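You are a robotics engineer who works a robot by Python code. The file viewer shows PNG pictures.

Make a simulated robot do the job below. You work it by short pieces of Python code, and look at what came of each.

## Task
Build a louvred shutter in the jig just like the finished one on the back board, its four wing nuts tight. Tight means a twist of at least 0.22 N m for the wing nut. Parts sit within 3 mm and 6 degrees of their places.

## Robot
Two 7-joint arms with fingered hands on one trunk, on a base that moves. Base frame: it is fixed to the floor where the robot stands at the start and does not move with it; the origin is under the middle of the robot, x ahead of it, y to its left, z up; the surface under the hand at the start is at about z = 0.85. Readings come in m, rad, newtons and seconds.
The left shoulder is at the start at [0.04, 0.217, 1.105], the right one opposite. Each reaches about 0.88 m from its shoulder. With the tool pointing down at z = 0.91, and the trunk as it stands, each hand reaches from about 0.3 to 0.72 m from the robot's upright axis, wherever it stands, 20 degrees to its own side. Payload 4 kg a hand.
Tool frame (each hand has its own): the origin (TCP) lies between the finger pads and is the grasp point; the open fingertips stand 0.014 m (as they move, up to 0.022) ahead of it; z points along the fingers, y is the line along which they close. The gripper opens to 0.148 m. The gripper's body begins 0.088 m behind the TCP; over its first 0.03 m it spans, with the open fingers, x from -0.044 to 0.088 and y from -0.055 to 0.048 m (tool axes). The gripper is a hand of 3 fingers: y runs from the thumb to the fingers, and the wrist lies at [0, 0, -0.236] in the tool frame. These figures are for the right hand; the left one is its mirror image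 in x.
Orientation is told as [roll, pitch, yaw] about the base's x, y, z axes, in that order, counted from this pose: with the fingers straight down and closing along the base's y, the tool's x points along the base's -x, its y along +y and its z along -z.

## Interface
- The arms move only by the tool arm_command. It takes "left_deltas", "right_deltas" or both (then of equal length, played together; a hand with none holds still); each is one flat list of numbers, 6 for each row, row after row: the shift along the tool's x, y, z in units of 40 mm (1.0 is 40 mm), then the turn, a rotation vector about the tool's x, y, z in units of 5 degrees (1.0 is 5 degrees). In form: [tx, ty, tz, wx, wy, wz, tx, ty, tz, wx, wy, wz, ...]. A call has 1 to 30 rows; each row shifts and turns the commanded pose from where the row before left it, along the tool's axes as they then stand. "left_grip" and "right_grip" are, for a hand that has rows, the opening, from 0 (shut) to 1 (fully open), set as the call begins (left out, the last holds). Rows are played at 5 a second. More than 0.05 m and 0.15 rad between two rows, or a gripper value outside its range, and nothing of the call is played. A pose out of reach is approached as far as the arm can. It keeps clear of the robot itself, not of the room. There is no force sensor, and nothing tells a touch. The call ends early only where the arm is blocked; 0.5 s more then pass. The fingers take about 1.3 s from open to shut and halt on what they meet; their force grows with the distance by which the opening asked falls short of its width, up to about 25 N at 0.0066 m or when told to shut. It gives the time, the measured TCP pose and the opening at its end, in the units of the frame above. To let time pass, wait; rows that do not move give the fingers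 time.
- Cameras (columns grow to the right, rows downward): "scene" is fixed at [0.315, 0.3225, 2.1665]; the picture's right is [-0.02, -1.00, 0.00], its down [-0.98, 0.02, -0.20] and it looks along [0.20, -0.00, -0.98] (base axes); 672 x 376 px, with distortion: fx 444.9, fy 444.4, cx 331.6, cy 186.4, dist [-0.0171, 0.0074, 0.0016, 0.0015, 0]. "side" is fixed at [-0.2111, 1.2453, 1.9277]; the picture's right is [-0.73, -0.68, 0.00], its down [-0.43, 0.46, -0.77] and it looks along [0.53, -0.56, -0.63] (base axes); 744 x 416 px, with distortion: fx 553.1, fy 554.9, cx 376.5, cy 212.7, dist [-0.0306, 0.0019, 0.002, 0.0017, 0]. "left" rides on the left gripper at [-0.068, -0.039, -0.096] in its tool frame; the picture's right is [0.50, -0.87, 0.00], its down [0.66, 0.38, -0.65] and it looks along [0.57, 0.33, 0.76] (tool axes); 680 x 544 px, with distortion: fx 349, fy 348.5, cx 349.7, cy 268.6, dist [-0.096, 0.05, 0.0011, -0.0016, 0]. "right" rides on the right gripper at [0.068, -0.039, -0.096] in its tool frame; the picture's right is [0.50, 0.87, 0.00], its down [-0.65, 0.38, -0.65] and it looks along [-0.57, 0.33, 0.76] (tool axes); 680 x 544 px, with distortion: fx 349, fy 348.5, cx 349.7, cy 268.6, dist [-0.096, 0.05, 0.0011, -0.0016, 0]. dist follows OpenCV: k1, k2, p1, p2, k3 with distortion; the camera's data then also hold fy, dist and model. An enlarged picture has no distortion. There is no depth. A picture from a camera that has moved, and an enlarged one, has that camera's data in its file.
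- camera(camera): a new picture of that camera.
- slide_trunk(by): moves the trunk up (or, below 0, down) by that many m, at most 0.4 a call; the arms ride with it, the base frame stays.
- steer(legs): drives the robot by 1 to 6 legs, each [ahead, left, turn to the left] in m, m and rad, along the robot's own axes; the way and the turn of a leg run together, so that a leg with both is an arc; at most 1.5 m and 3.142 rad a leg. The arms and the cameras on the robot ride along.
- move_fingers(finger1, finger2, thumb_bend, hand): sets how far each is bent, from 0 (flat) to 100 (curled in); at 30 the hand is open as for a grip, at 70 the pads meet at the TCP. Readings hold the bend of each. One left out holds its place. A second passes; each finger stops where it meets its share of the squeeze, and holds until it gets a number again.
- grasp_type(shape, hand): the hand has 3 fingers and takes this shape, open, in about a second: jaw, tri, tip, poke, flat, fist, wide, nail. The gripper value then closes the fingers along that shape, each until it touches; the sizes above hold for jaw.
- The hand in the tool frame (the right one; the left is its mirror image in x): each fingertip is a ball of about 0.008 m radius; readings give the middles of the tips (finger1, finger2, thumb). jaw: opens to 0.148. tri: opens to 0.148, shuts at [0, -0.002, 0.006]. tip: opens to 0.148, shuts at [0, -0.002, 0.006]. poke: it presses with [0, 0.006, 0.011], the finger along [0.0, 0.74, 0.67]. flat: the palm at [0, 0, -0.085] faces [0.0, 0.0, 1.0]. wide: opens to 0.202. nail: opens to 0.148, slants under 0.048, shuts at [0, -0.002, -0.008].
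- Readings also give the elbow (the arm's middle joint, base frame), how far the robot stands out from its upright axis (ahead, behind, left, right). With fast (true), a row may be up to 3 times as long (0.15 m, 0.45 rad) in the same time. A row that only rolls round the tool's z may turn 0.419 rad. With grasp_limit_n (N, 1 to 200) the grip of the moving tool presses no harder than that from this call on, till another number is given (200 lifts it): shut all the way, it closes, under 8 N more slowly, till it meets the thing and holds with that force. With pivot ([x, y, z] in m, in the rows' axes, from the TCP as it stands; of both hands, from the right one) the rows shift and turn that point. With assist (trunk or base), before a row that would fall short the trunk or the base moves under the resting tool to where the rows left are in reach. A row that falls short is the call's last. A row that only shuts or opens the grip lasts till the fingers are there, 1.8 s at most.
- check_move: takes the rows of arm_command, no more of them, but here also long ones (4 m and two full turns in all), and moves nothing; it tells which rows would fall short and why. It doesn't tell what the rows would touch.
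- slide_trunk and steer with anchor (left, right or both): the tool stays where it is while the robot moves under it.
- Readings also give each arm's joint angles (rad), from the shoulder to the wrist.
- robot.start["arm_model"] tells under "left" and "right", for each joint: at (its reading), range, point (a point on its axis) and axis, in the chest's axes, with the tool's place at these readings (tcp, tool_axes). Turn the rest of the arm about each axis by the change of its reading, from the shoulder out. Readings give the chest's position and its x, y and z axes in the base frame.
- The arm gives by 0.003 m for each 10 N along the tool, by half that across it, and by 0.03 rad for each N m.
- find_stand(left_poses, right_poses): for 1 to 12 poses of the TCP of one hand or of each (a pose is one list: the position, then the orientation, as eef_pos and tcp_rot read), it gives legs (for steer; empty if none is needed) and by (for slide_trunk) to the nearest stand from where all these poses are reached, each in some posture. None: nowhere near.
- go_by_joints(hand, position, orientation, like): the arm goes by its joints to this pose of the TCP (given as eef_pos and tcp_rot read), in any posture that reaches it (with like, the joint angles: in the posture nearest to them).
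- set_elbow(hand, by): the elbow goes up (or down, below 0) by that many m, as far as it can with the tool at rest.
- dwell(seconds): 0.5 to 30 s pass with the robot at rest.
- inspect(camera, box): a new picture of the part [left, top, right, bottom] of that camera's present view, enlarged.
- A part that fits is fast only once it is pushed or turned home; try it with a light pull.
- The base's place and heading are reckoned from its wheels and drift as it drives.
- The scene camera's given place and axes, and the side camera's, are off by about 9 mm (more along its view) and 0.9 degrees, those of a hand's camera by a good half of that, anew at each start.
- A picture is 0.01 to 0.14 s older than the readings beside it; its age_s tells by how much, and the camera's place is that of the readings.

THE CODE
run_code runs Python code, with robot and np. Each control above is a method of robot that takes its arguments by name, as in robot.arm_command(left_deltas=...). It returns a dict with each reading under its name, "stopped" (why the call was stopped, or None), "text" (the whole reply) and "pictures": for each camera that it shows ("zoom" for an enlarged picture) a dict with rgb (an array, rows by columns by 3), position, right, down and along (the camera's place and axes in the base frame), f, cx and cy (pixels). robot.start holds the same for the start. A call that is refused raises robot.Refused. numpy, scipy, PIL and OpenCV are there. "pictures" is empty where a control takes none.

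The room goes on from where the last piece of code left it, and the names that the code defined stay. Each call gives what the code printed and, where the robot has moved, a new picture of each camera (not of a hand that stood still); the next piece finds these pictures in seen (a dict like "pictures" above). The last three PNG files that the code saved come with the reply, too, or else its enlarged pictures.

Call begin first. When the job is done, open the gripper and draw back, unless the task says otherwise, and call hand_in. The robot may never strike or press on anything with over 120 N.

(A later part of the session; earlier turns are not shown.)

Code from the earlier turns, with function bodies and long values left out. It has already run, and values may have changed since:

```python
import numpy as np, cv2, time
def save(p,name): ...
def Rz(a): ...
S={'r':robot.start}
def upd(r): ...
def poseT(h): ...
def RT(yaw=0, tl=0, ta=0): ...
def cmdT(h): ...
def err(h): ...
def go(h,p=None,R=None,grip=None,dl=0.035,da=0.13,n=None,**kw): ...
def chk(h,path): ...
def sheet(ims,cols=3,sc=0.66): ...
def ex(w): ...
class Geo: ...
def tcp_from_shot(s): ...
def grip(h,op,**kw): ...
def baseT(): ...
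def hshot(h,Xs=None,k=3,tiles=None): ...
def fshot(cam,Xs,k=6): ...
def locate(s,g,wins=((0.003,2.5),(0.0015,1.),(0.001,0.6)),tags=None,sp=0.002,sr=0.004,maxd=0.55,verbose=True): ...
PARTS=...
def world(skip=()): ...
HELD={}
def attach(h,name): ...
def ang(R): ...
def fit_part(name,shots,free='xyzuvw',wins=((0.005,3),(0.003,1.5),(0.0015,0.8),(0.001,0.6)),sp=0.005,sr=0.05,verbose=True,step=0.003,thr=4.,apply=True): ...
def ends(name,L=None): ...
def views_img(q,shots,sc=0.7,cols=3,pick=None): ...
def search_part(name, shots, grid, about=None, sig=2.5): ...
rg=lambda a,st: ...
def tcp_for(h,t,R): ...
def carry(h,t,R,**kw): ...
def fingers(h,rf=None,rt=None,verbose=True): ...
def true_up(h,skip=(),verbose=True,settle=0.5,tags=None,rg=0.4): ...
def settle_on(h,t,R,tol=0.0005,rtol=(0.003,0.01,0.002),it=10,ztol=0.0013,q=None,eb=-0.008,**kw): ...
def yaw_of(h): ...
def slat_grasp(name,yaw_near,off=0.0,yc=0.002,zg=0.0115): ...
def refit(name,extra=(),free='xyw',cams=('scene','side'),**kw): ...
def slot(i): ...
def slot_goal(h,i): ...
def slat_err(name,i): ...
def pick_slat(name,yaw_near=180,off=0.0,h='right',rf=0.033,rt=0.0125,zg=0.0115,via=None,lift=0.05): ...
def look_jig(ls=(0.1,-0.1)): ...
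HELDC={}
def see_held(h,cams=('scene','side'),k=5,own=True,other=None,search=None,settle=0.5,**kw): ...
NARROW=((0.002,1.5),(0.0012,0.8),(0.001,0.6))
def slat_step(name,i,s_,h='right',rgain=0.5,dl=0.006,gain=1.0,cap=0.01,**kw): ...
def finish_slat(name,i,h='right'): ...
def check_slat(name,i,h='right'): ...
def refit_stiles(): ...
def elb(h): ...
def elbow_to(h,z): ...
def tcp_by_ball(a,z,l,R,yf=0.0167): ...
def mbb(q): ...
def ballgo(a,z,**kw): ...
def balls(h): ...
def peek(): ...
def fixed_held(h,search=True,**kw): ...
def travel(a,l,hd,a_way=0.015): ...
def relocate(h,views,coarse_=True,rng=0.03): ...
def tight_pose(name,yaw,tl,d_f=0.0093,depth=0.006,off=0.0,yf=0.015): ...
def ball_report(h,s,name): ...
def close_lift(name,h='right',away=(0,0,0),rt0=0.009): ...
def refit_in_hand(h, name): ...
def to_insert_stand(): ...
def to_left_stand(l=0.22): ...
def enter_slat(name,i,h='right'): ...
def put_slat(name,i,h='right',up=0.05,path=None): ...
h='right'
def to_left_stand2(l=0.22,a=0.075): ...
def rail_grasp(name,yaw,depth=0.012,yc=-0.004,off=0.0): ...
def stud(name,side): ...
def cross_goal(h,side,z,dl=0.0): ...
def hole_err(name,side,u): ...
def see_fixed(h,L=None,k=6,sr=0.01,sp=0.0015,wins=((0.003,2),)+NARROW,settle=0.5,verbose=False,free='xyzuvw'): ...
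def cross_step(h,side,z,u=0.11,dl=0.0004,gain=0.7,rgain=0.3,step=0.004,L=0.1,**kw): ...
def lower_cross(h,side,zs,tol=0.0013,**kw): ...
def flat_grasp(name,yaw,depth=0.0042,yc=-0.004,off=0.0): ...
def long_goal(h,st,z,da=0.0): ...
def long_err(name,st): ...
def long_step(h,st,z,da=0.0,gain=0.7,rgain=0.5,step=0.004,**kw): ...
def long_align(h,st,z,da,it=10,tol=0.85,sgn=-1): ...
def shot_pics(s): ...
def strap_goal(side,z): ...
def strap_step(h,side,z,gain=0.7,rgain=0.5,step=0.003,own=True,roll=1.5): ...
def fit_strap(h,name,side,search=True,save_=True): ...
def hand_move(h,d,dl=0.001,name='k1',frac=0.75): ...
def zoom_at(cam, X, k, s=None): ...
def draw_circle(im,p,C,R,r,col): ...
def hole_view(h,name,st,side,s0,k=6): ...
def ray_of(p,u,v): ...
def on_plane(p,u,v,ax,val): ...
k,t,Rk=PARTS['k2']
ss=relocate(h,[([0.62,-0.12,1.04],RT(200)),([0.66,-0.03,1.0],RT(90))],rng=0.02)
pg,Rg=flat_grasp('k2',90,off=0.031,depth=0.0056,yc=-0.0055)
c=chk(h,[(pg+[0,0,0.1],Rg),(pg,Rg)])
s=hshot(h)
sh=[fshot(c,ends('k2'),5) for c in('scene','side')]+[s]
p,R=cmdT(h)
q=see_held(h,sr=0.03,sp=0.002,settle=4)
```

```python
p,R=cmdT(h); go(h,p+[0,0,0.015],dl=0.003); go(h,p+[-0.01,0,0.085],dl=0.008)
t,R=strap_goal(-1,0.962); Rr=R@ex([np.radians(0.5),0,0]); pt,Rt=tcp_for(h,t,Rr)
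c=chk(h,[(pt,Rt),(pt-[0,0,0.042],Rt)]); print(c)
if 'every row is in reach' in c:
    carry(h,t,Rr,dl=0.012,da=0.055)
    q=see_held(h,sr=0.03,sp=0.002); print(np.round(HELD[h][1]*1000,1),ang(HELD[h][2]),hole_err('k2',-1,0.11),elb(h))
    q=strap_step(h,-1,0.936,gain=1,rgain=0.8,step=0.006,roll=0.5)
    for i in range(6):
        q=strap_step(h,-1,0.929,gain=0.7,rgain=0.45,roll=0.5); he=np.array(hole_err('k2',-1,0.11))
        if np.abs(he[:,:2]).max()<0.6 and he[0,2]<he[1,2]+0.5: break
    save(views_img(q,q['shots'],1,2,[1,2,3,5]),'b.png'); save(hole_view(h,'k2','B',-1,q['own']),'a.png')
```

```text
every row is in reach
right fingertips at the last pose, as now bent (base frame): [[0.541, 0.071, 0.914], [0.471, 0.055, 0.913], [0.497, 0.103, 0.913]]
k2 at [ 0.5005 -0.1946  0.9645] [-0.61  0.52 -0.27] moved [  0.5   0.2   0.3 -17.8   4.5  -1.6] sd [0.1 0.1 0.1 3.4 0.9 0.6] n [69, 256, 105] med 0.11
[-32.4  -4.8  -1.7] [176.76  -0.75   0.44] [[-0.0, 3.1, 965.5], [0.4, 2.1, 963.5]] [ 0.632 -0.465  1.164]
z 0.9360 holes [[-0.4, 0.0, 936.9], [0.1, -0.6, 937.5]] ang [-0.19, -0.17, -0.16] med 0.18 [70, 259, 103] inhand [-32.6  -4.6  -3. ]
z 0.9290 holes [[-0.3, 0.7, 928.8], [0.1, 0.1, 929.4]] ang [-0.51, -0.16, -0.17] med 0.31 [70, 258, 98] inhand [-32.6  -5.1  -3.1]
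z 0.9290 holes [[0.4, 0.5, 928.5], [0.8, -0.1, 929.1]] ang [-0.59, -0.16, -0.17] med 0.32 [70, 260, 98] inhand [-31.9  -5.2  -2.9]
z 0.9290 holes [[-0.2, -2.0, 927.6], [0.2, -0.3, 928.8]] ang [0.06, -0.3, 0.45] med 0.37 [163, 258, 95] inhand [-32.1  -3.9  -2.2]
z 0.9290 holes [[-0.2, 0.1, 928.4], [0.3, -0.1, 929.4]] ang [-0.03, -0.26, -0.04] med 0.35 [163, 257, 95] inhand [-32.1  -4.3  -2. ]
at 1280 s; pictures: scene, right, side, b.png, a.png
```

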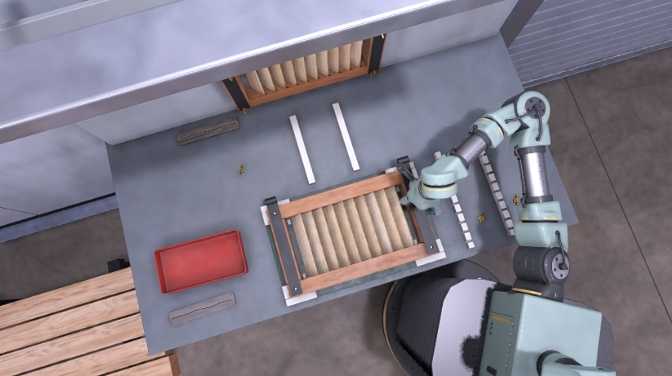

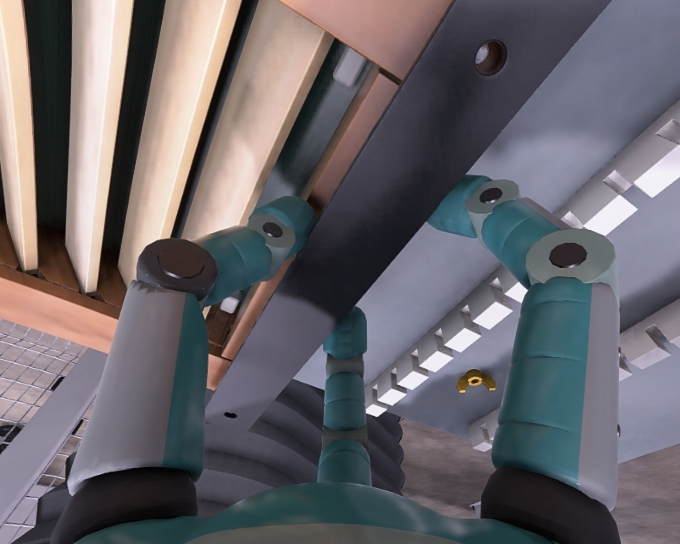

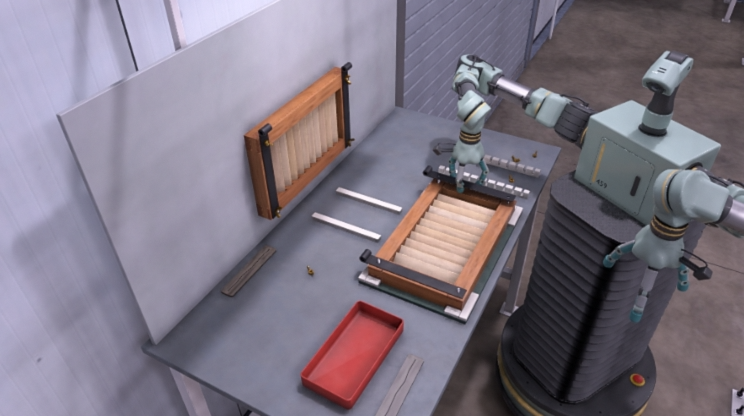

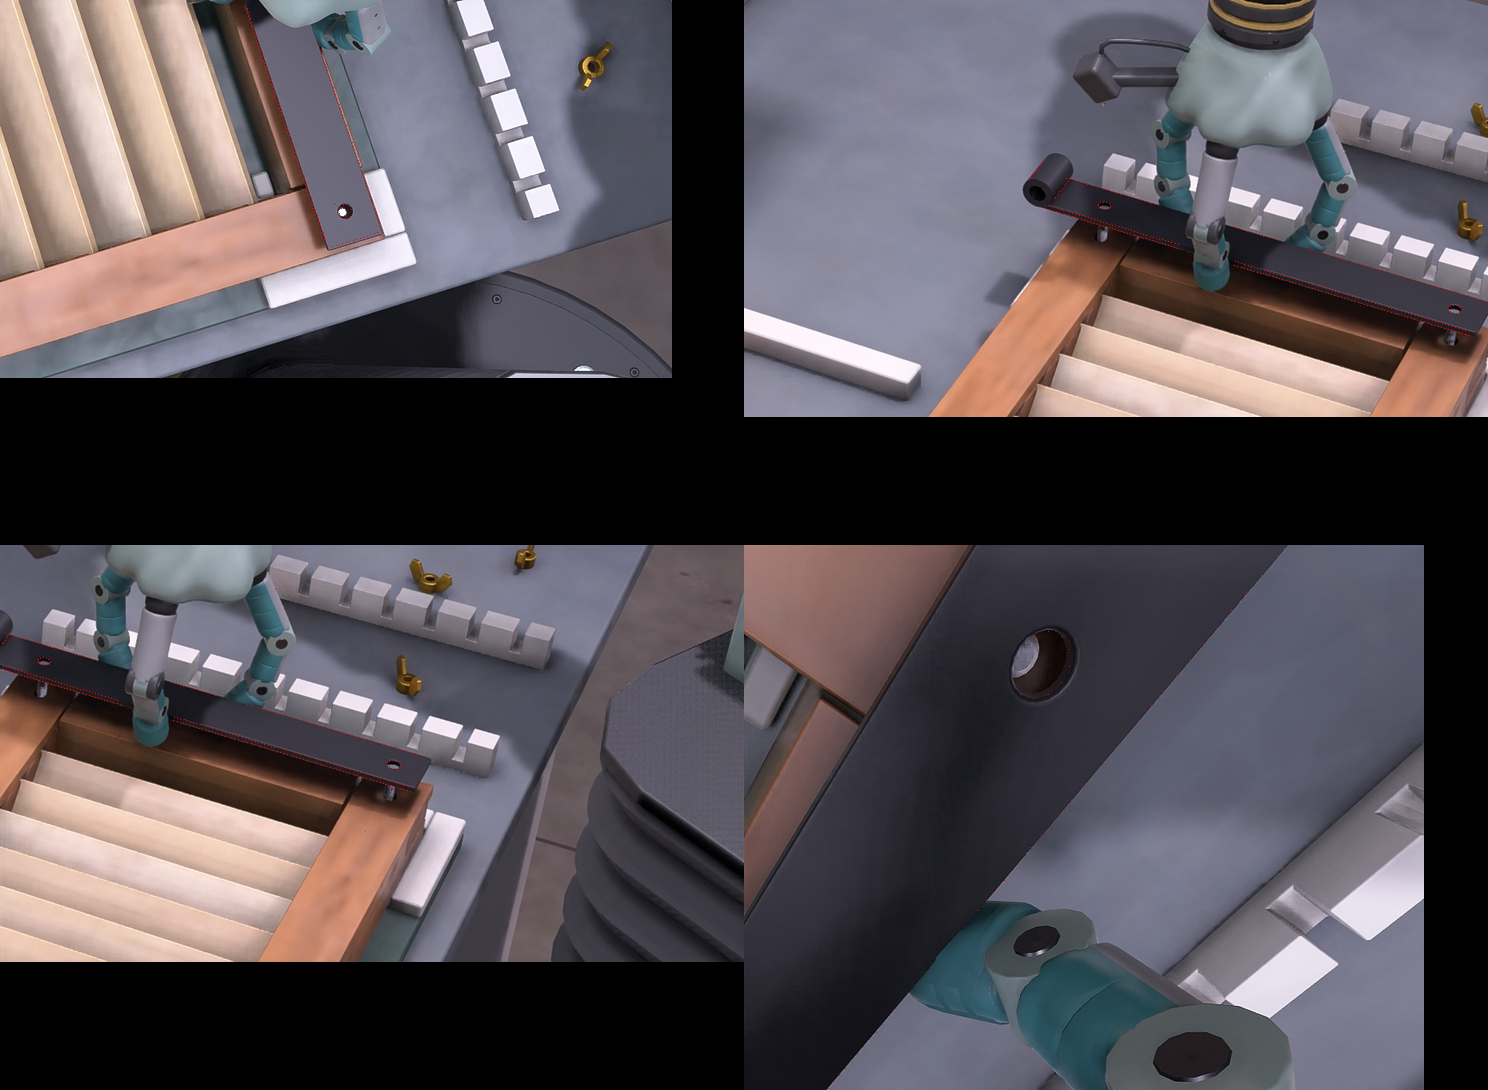

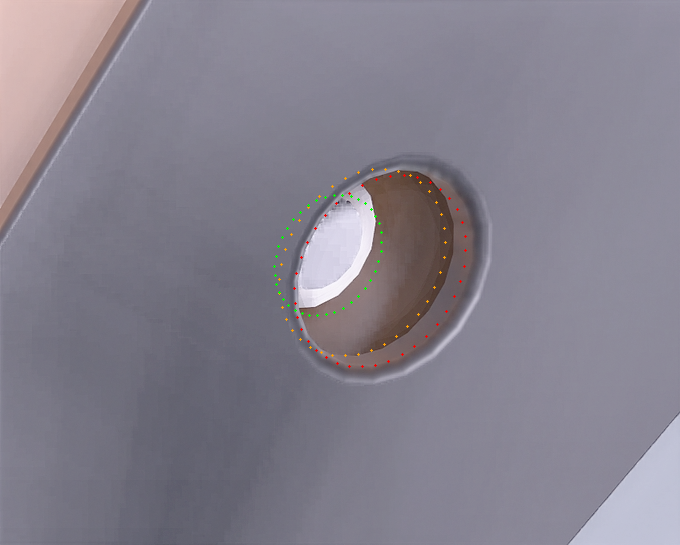

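```python
def tips_T(q):
    pt,Rt=tcp_from_shot(q['own']); return np.round(pt+np.array(S['r'][h+'_fingertips'])@Rt.T,4)[:,2]
q=strap_step(h,-1,0.9258,gain=0.3,rgain=0,step=0.0015,roll=0.5); print(tips_T(q)); ims=[hole_view(h,'k2','B',-1,q['own'])]
he=np.array(hole_err('k2',-1,0.11))
if np.abs(he[:,:2]).max()<0.9:
    q=strap_step(h,-1,0.9232,gain=0.4,rgain=0,step=0.001,roll=0.5); print(tips_T(q)); ims.append(hole_view(h,'k2','B',-1,q['own']))
a=fshot('scene',[stud('A',-1)+[0,0,0.06]],20); ims.append(a.pics[0]['rgb'])
save(sheet(ims,2,1),'a.png')
```

```text
z 0.9258 holes [[0.2, 0.6, 925.0], [0.6, -0.2, 925.5]] ang [-0.45, -0.13, -0.19] med 0.35 [69, 259, 99] inhand [-31.7  -4.4  -1.4]
[0.9199 0.9179 0.9186]
z 0.9232 holes [[-0.6, -0.0, 924.4], [-0.1, -1.0, 923.9]] ang [-1.12, 0.13, -0.26] med 0.37 [70, 258, 105] inhand [-32.3  -3.8  -2.4]
[0.9183 0.9164 0.917 ]
at 1282 s; pictures: scene, right, side, a.png
```

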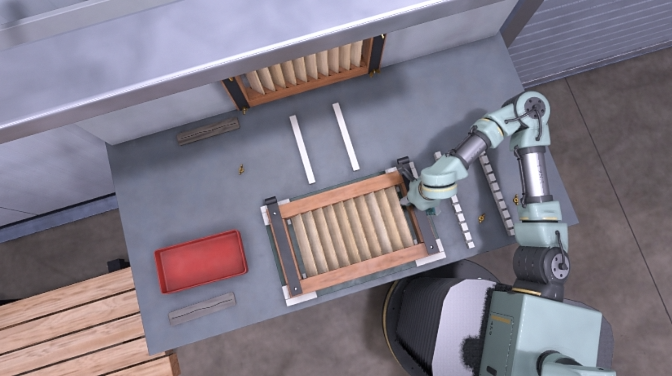

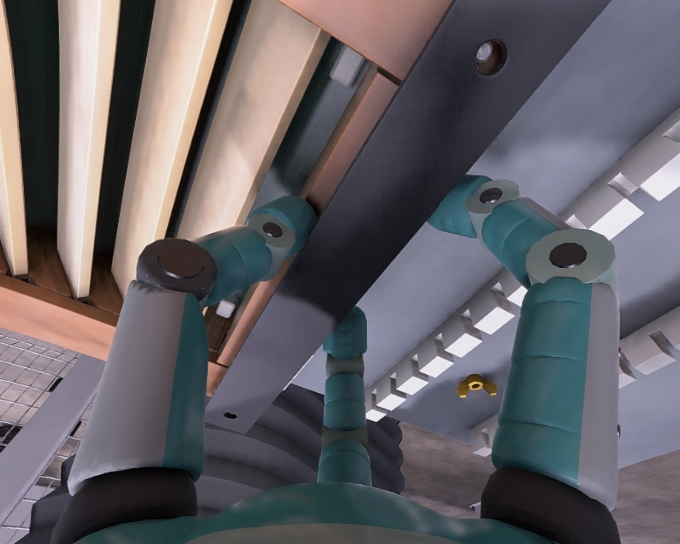

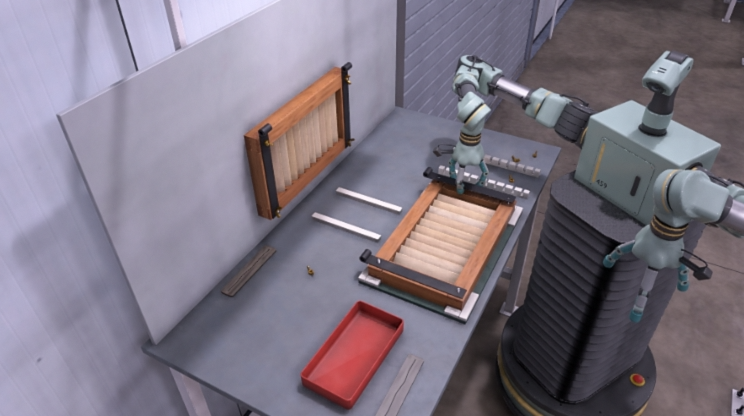

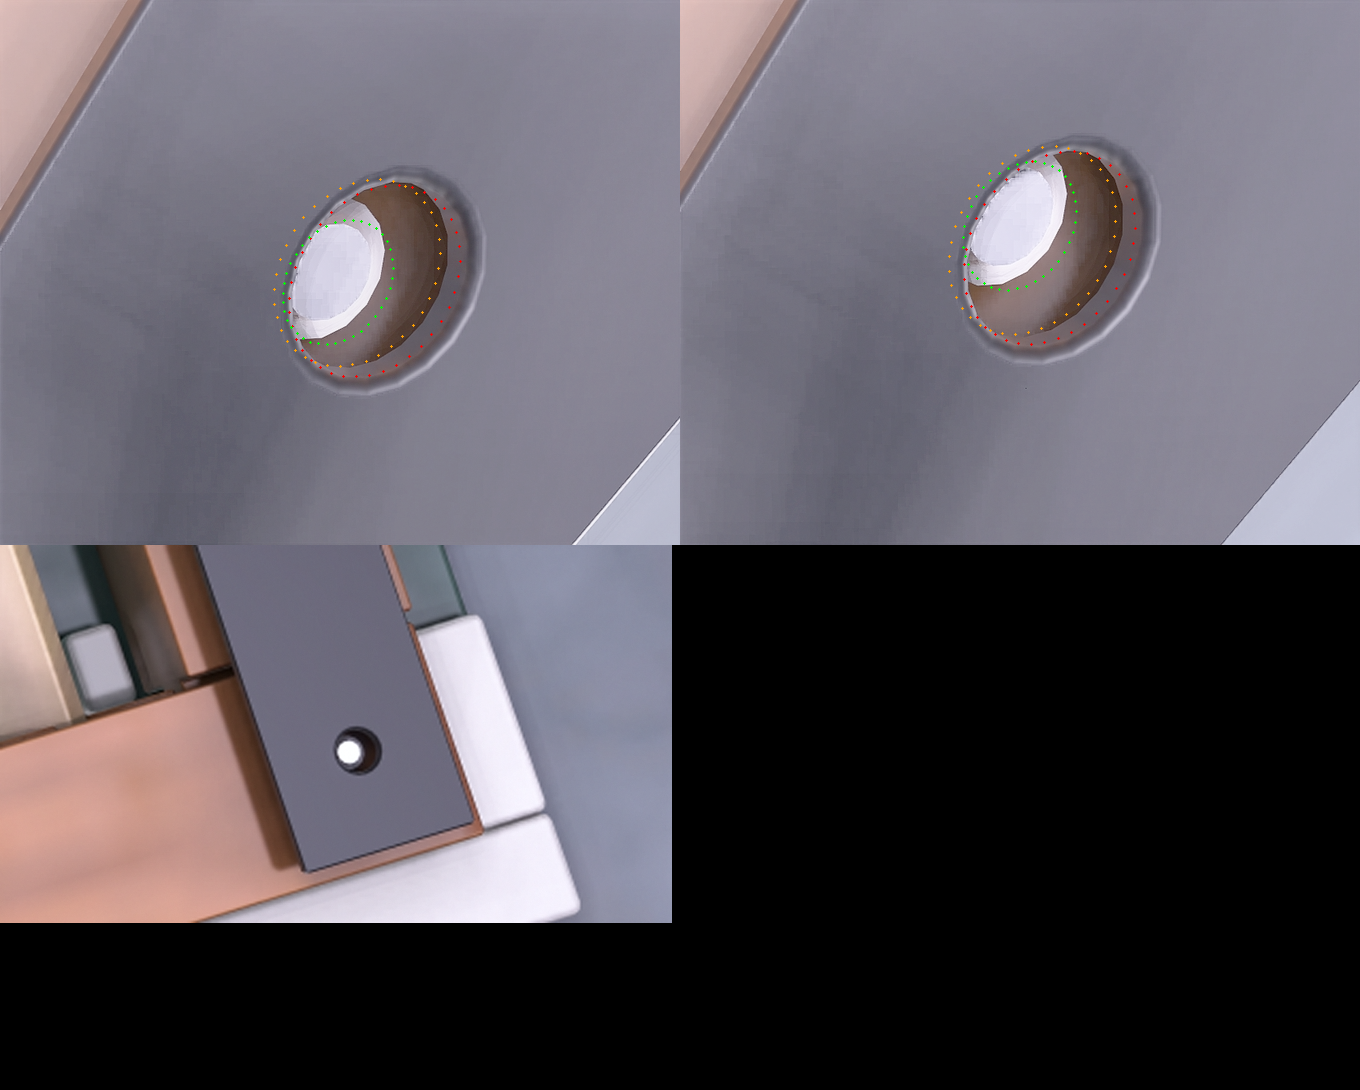

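```python
p,R=cmdT(h); go(h,p+[0.0002,0.0009,-0.0003],dl=0.001)
q=see_held(h,sr=0.01,sp=0.0015,verbose=False); print(hole_err('k2',-1,0.11),ang(PARTS['k2'][2]),tips_T(q))
ims=[hole_view(h,'k2','B',-1,q['own']),fshot('scene',[stud('A',-1)+[0,0,0.06]],20).pics[0]['rgb']]
p,R=cmdT(h); go(h,p+[0,0,-0.0012],dl=0.0006)
q=see_held(h,sr=0.01,sp=0.0015,verbose=False); print(hole_err('k2',-1,0.11),ang(PARTS['k2'][2]),tips_T(q))
ims+=[hole_view(h,'k2','B',-1,q['own']),fshot('scene',[stud('A',-1)+[0,0,0.06]],20).pics[0]['rgb']]
save(sheet(ims,2,1),'a.png')
```

```text
[[-0.8, 0.7, 924.6], [-0.4, 0.1, 924.2]] [-1.77  0.1  -0.17] [0.9182 0.9164 0.917 ]
[[-1.5, 4.9, 927.5], [-1.1, 3.6, 927.2]] [-2.12  0.09 -0.33] [0.9169 0.9167 0.9155]
at 1285 s; pictures: scene, side, a.png
```

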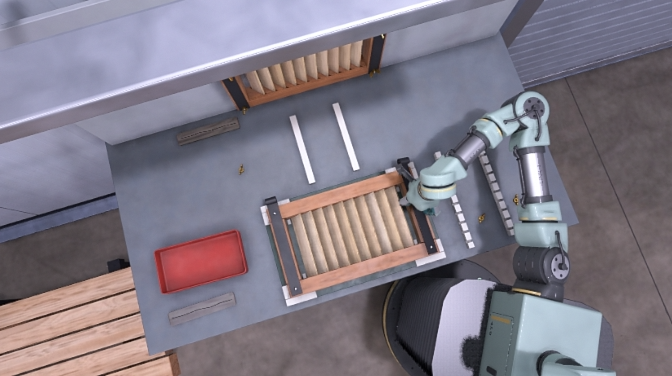

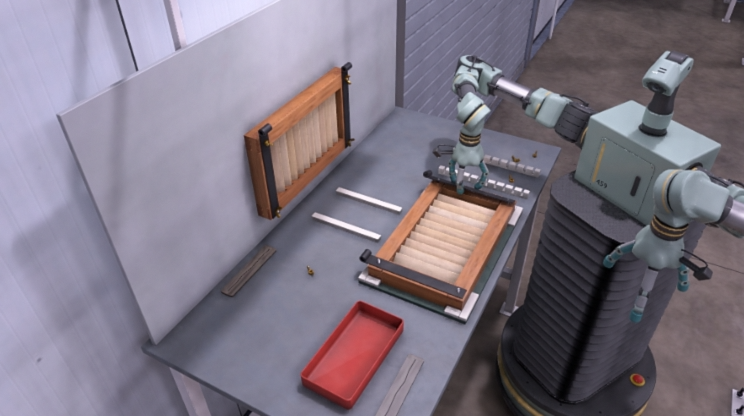

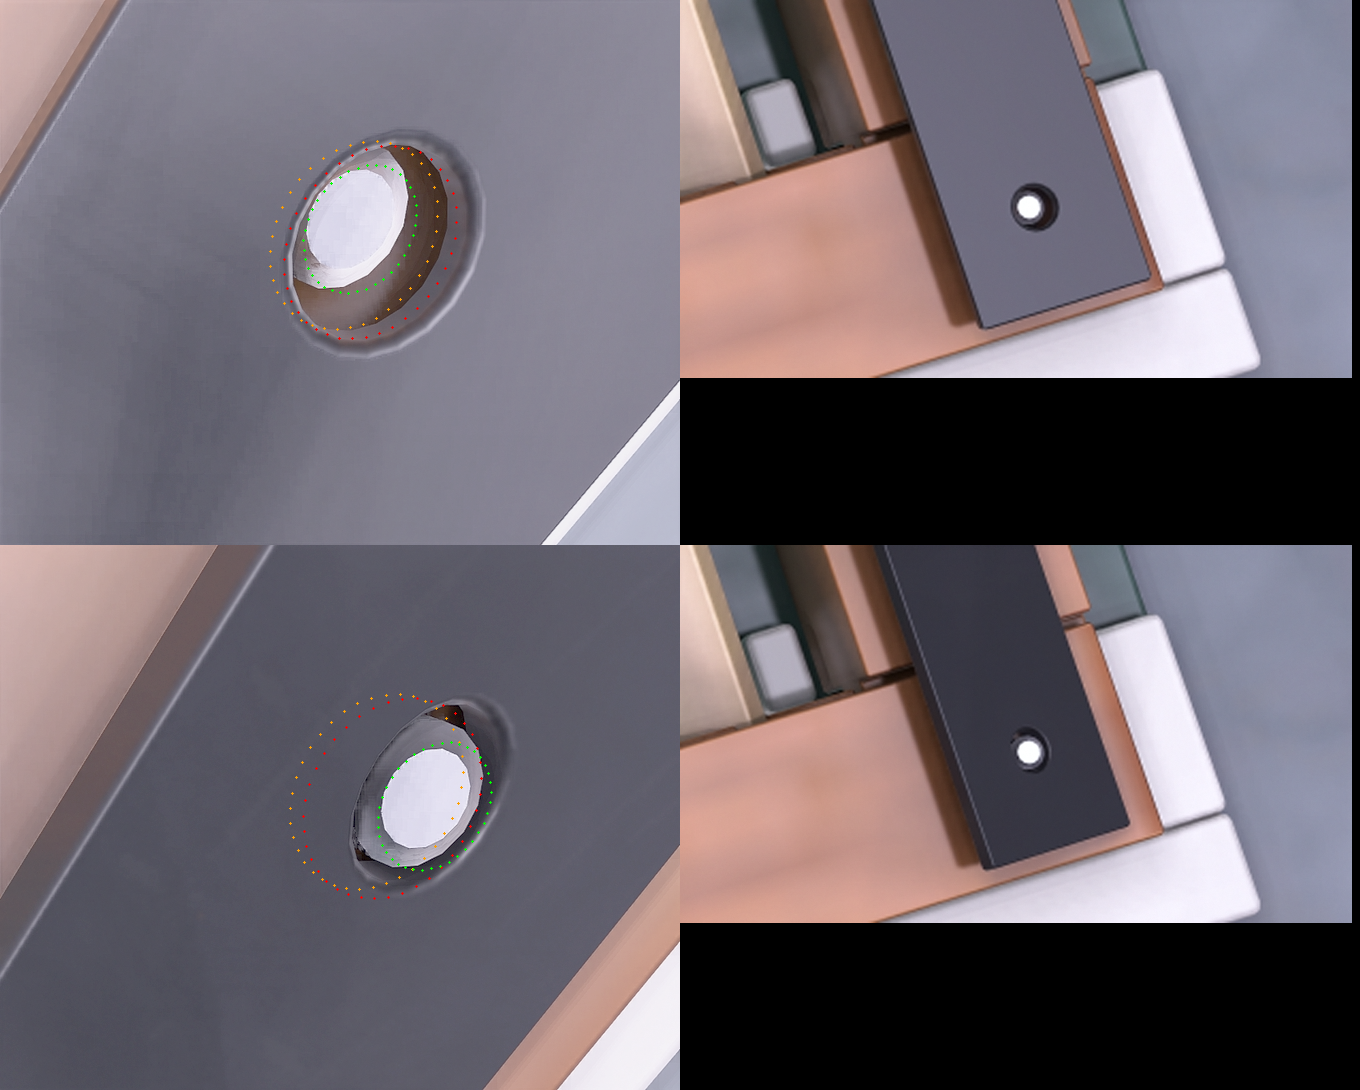

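```python
print(S['r']['right_fingertips']); ims=[robot.camera(camera='right')['pictures']['right']['rgb']]
for rt in (0.0215,0.025,0.028):
    fingers(h,None,rt); upd(robot.dwell(seconds=0.5)); ims.append(robot.camera(camera='right')['pictures']['right']['rgb'])
save(sheet(ims,2,0.9),'a.png')
a=fshot('side',[[0.5,-0.2,0.91]],7); save(a.pics[0],'b.png')
```

```text
[[0.0361, 0.02, 0.0053], [-0.0364, 0.0189, 0.0051], [0.0, -0.0209, 0.0085]]
tips [[36.1, 20.0, 5.3], [-37.1, 23.7, 5.7], [0.2, -26.2, 8.0]] [52.0, 51.0, 62.0]
tips [[33.9, 23.4, 5.5], [-36.7, 22.5, 5.8], [0.0, -25.9, 5.5]] [52.0, 51.0, 60.0]
tips [[38.1, 20.0, 6.3], [-35.3, 20.8, 6.6], [0.0, -27.8, 6.6]] [51.0, 52.0, 59.0]
at 1290 s; pictures: scene, right, side, a.png, b.png
```

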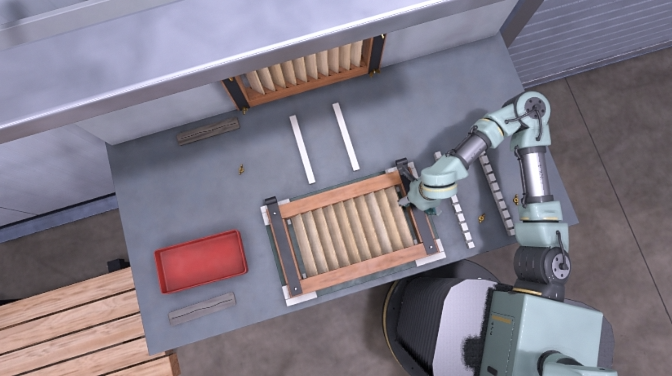

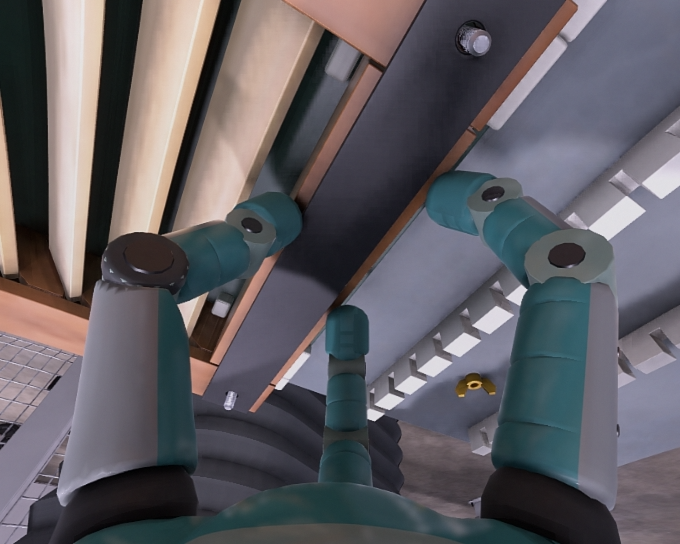

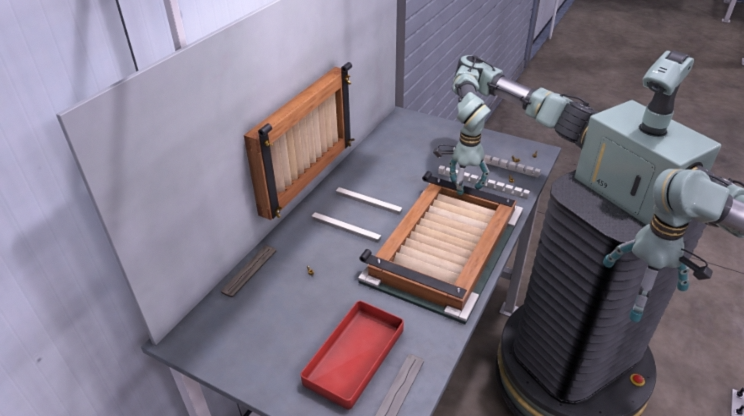

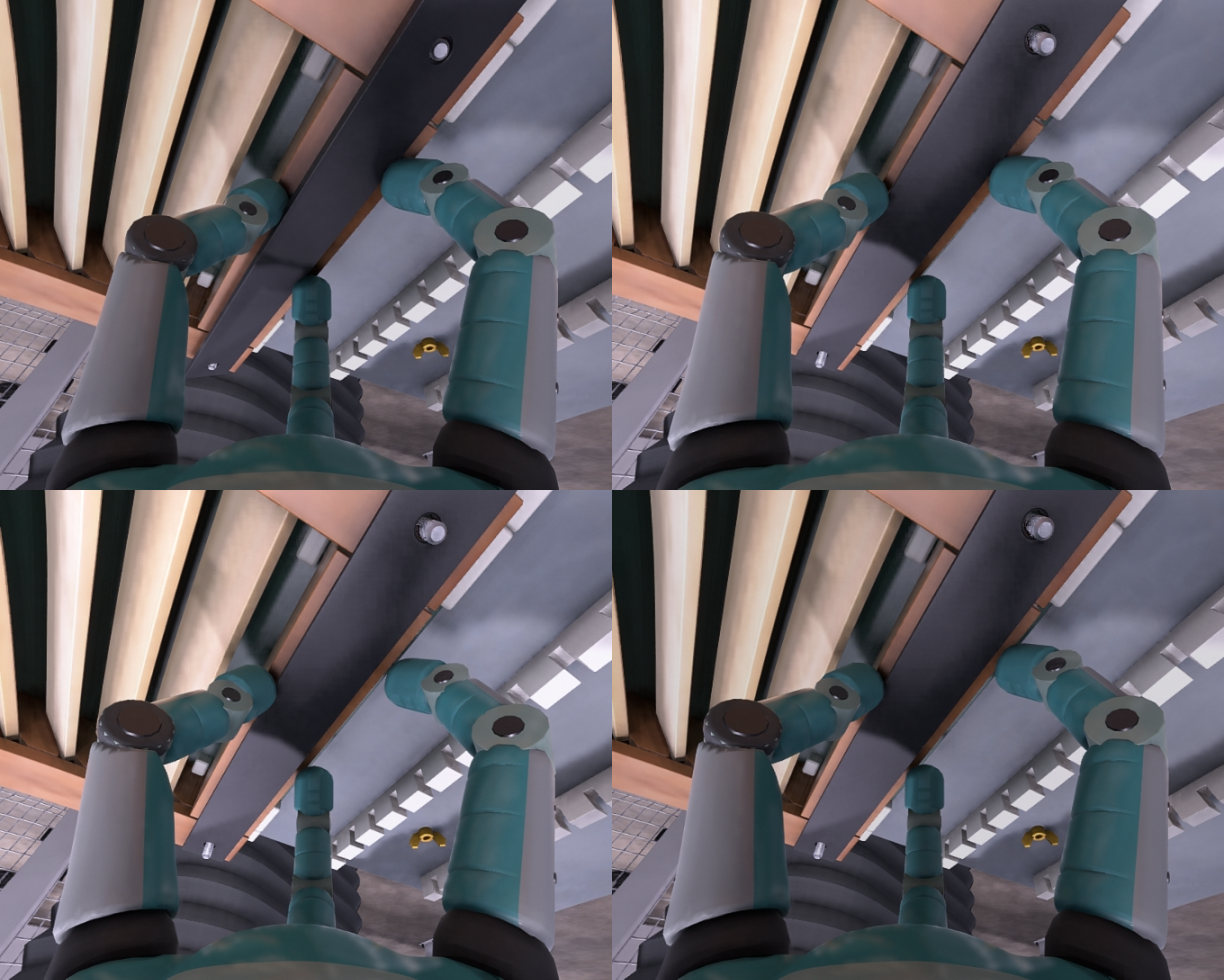

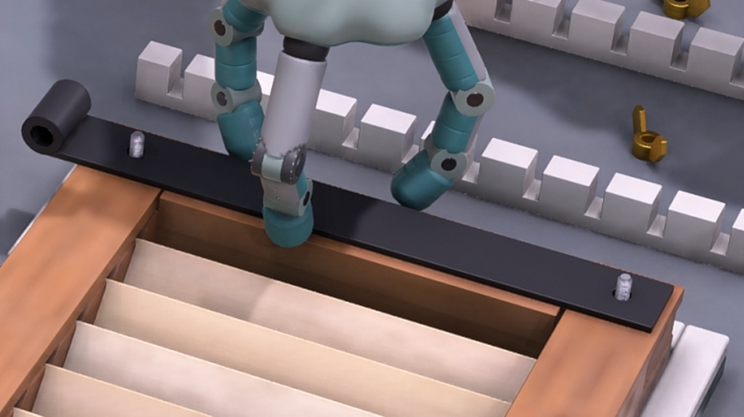

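```python
del HELD[h]; HELDC[h]=None
p,R=cmdT(h); go(h,p+[0,0,0.012],dl=0.004); go(h,p+[0.05,-0.02,0.12]); grip(h,0.06); go(h,[0.72,-0.3,1.04],RT(180))
t,R=strap_goal(-1,0.9095); PARTS['k2']=('strap',t,R)
sh=[fshot(c,ends('k2',0.11),6) for c in('scene','side')]
q=fit_part('k2',sh,sr=0.01,sp=0.0015,wins=NARROW); print(hole_err('k2',-1,0.11))
ims=[]
for X in [(0.777,0.265,0.855),(0.428,-0.378,0.855),(0.449,-0.497,0.855),(0.40,-0.556,0.855),(0.92,0.198,0.96),(0.92,0.198,1.18)]:
    for c in('scene','side'):
        im=fshot(c,[X],14).pics[0]['rgb']; H_,W_=im.shape[:2]; ims.append(im[H_//2-150:H_//2+150,W_//2-150:W_//2+150])
save(sheet(ims,4,1),'a.png')
```

```text
k2 at [ 0.5009 -0.1963  0.9094] [-0.33 -0.03  0.02] moved [ 0.6  0.9 -0.1 -5.8 -0.6  0.4] sd [0.1 0.1 0.1 2.7 0.9 0.8] n [114, 300] med 0.13
[[0.3, 0.8, 909.3], [0.8, 0.9, 909.5]]
at 1295 s; pictures: scene, right, side, a.png
```

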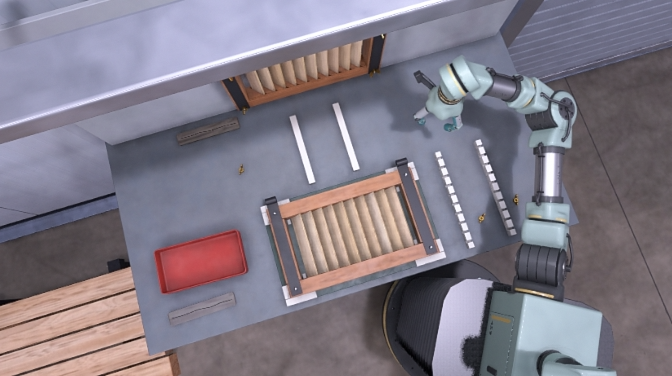

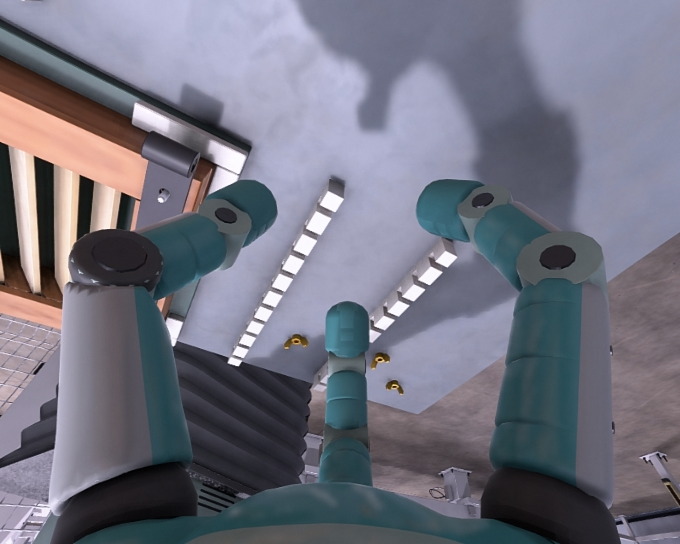

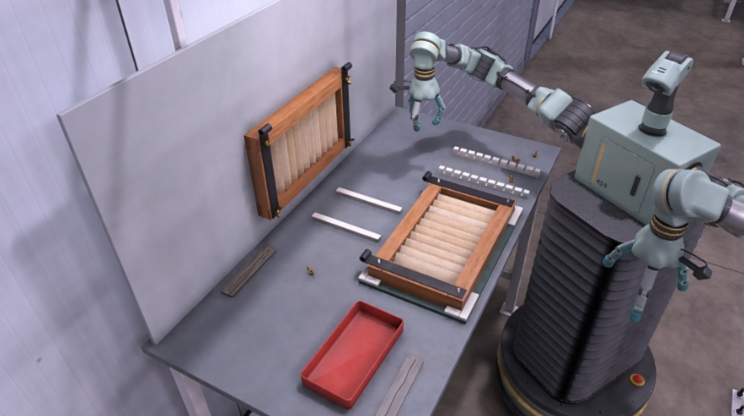

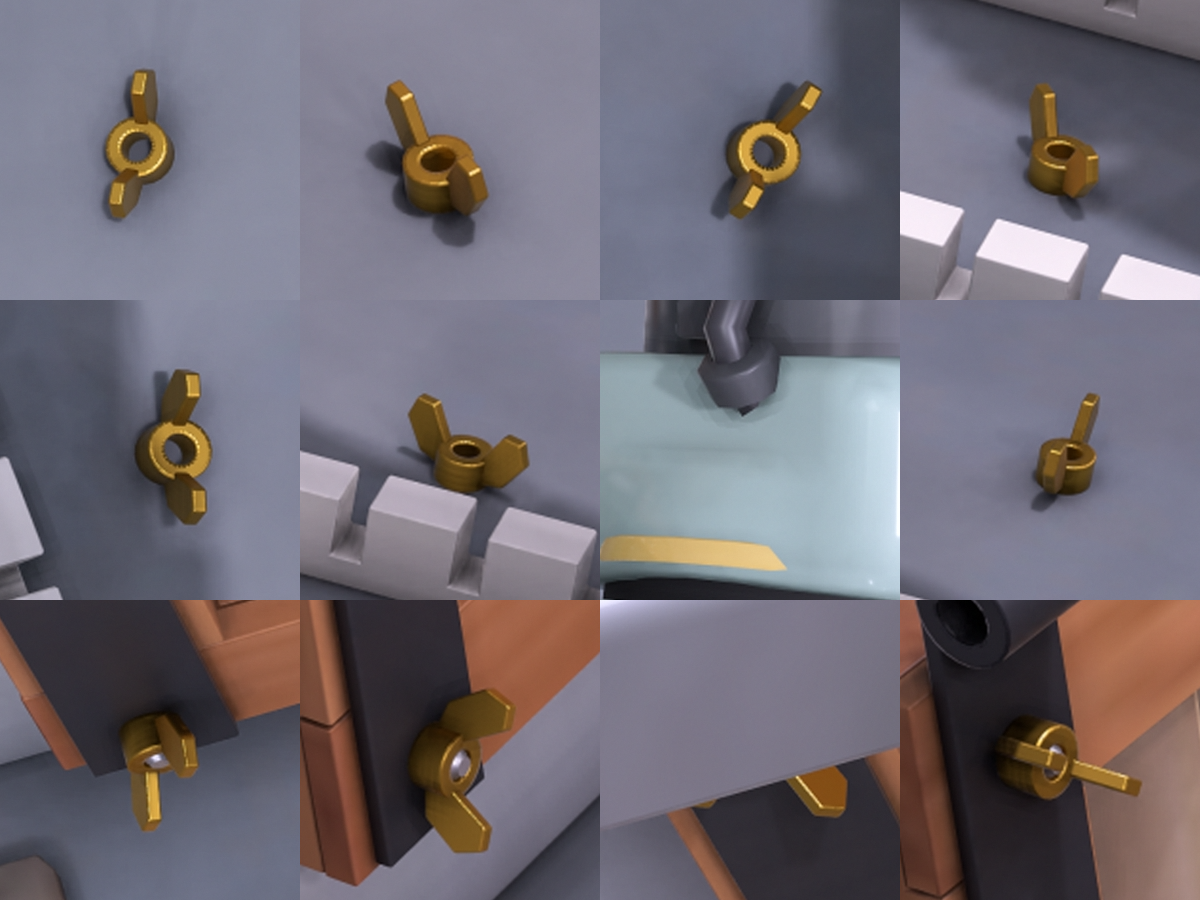

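```python
b,hd=baseT(); pl,Rl=poseT('left'); print(b,np.degrees(hd),'left T',np.round(pl,3),'left in base',np.round(Rz(-hd)@(pl-np.r_[b[:2],0]),3),'elbow',elb('left'))
print({k:v for k,v in S['r'].items() if k not in('pictures','text')})
for j in robot.start['arm_model']['right']['joints'] if isinstance(robot.start['arm_model']['right'],dict) and 'joints' in robot.start['arm_model']['right'] else [robot.start['arm_model']['right']]: print(j)
```

```text
[ 0.07154523 -0.32452865] 59.86670054328045 left T [0.019 0.188 1.103] left in base [0.417 0.303 1.103] elbow [-0.244  0.123  1.258]
{'stopped': None, 'clock': 1294.7, 'left_eef_pos': [-0.0837, 0.3445, 1.1031], 'left_tcp_rot': [0.001, -0.002, -2.927], 'left_opening': 0.1478, 'left_shape': 'jaw', 'left_bend': [30.0, 30.0, 30.0], 'left_fingertips': [[-0.0713, 0.0407, 0.0058], [0.0712, 0.0416, 0.0068], [-0.0004, -0.082, 0.0054]], 'left_joint angles': [2.272, 0.934, -1.77, 1.822, -1.916, 2.3, 0.588], 'left_elbow': [-0.3261, 0.2234, 1.258], 'right_eef_pos': [0.7039, 0.0219, 1.042], 'right_tcp_rot': [0.004, -0.009, -2.921], 'right_opening': 0.0598, 'right_shape': 'jaw', 'right_bend': [54.0, 54.0, 54.0], 'right_fingertips': [[0.0328, 0.0195, 0.0062], [-0.0332, 0.0191, 0.0053], [-0.0005, -0.0374, 0.006]], 'right_joint angles': [2.55, 1.445, -2.093, 1.662, -2.552, 2.697, -1.447], 'right_elbow': [0.651, -0.224, 1.1578], "right joints allow a turn about the tool's z of": [4.538, -1.745], 'trunk travel left (down, up)': [-0.276, 0.23], 'robot x, y, heading': [0.0793, -0.1443, 1.265], 'stands out': [0.499, 0.276, 0.564, 0.644], 'chest position': [0.0798, -0.1384, 1.1058], 'chest axes': [[0.2994, 0.9541, -0.0032], [-0.9541, 0.2994, 0.0009], [0.0019, 0.0028, 1.0]]}
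{'at': [2.13471, 0.45885, -1.51163, 1.62228, -1.88949, 2.31797, 1.9703], 'range': [[-1.15192, 2.96706], [-0.40143, 2.56563], [-2.56563, 2.56563], [0.03491, 2.51327], [-2.86234, 2.86234], [-2.86234, 2.86234], [-3.00197, 3.00197]], 'point': [[0.0357, -0.1474, 0.0008], [0.0357, -0.2175, 0.0008], [0.1185, -0.2661, 0.0536], [0.322, -0.3525, 0.1854], [0.372, -0.283, 0.2237], [0.429, -0.1099, 0.2734], [0.4293, -0.1098, 0.2184]], 'axis': [[0.0, -1.0, -0.0009], [0.5378, 0.0007, -0.8431], [0.7559, -0.4434, 0.4817], [-0.5589, -0.0537, 0.8275], [0.3016, 0.9164, 0.2632], [-0.3326, 0.7991, -0.5007], [0.0065, 0.002, -1.0]], 'slides': [False, False, False, False, False, False, False], 'tcp': [0.4305, -0.1094, 0.0377], 'tool_axes': [[-1.0, 0.0012, -0.0065], [0.0012, 1.0, 0.002], [0.0065, 0.002, -1.0]]}
at 1295 s; pictures: none, as the robot has not moved
```

```python
go(h,[0.55,-0.12,1.05],RT(180)); elbow_to(h,1.22)
travel(None,-0.42,25,a_way=-0.07)
print(np.round(cmdT(h)[0],3),ang(cmdT(h)[1]))
ss=relocate(h,[([0.52,-0.33,1.04],RT(180)),([0.50,-0.30,1.02],RT(150))],rng=0.03)
print(elb(h),S['r']['right_joint angles'])
```

```text
elbow [ 0.626 -0.377  1.216] -> [ 0.626 -0.377  1.216] [2.11, 1.012, -1.684, 1.901, -1.998, 2.264, -0.422]
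base [-0.074 -0.415] 23.7
[ 0.436 -0.536  1.051] [179.73   0.26 -36.44]
coarse [ 1.0873e+01 -1.8000e-02  2.0000e-03 -8.0000e-03]
locate right n 795 med 0.12 inl 0.95 shift [ 0.3  0.4 -0.3  1.1 -0.4 -2.5] sd [0.3 0.2 0.2 0.7 1.1 0.4]
W -0.2046 [ 0.0221 -0.1644  0.0002] dz -0.0003
locate right n 973 med 0.19 inl 0.82 shift [ 0.1 -0.9  0.7  2.5 -0.8 -1.8] sd [0.3 0.2 0.1 0.6 1.1 0.5]
W -0.2055 [ 0.0223 -0.1643  0.0002] dz 0.0002
 true-cmd [[-1.6, 0.2, 2.6, 1.0, -1.9, 0.5], [-0.5, 0.5, 0.9, 4.0, -3.6, 1.3]]
base [-0.074 -0.414] 24.5
[ 0.398 -0.565  1.217] [1.909, 0.398, -1.67, 1.293, -1.986, 2.073, -0.426]
at 1306 s; pictures: scene, right, left, side, 4870_zoom.png, 4871_zoom.png, 4872_zoom.png
```

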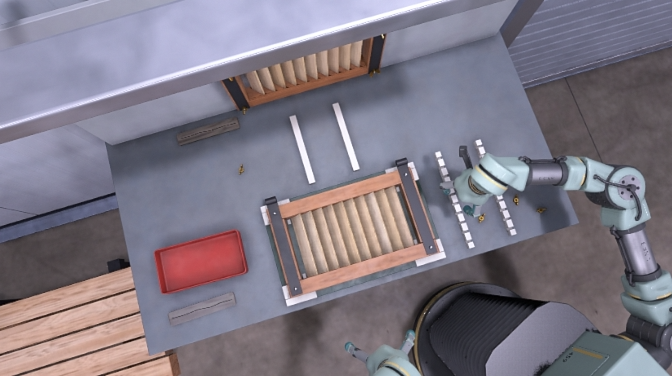

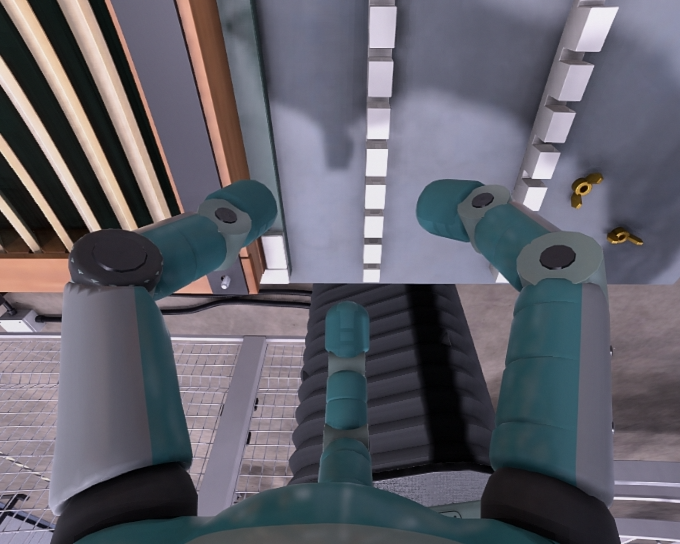

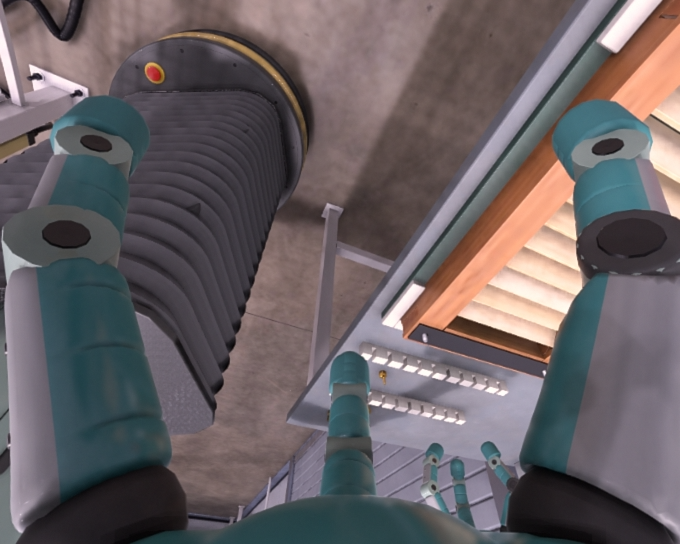

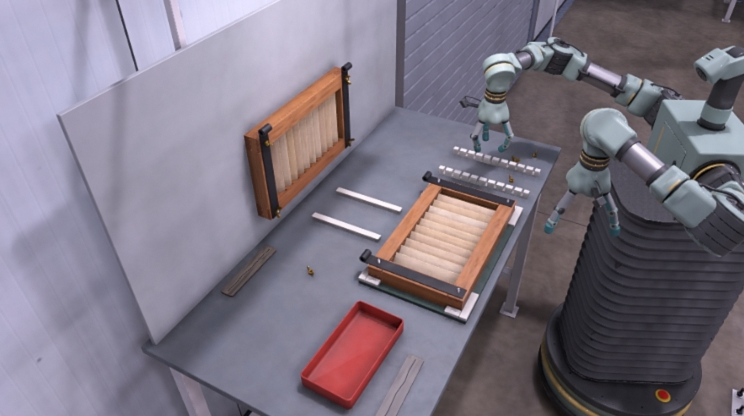

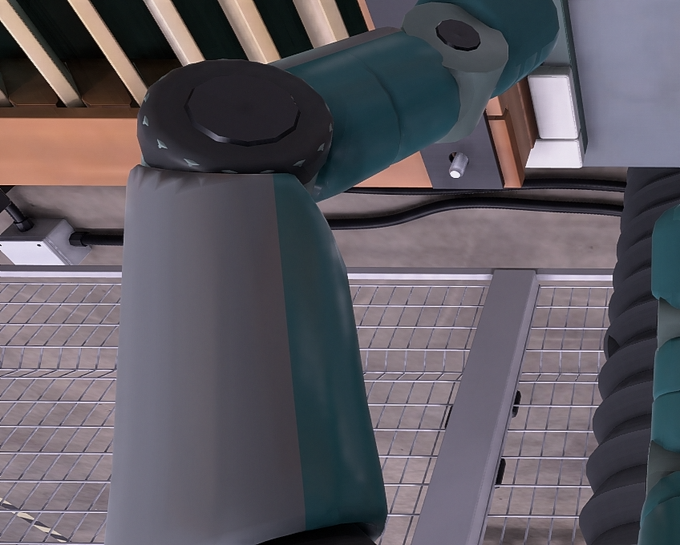

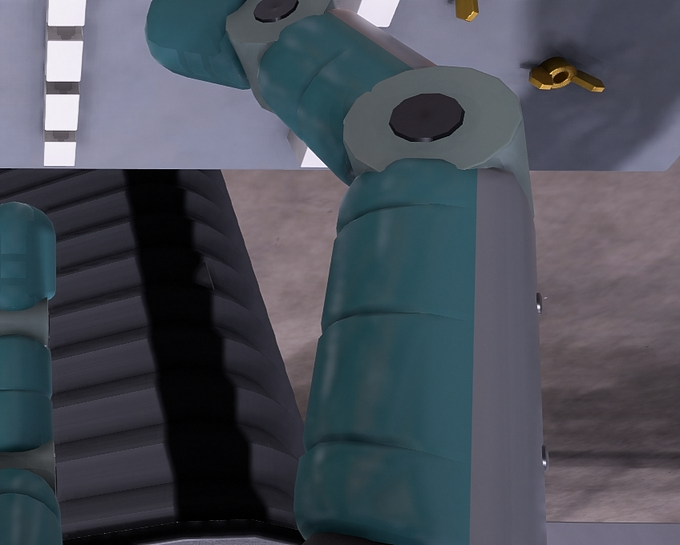

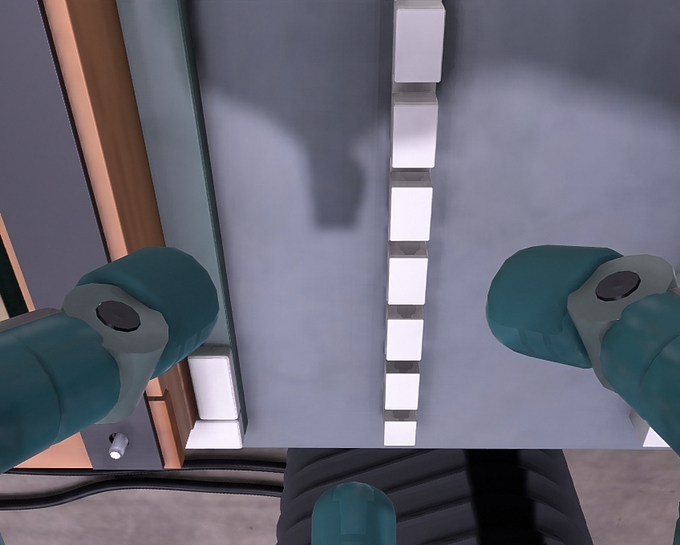

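```python
import inspect
n2=np.array([0.428,-0.378,0.85]); NS=[]
def close_shot(h,X,k=6,skip=()):
    s=true_up(h,skip=skip); z=hshot(h,[X],k); z.pos=s.pos; z.Rc=s.Rc; return z
go(h,n2+[0,0,0.12],RT(193))
for yw,dz in[(193,0.055),(148,0.055),(103,0.055)]:
    go(h,n2+[0,0,dz],RT(yw)); NS.append(close_shot(h,n2+[0,0,0.01],5))
save(sheet([z.pics[0]['rgb'] for z in NS],2,1),'a.png')
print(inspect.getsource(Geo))
```

```text
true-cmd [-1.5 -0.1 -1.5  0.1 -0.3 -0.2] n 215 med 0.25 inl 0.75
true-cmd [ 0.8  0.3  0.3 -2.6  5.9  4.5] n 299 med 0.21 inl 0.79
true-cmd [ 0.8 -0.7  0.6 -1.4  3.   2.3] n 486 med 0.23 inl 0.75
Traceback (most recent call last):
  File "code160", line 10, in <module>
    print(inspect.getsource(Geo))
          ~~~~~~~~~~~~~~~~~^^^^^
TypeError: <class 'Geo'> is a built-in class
at 1314 s; pictures: scene, right, side, a.png
```

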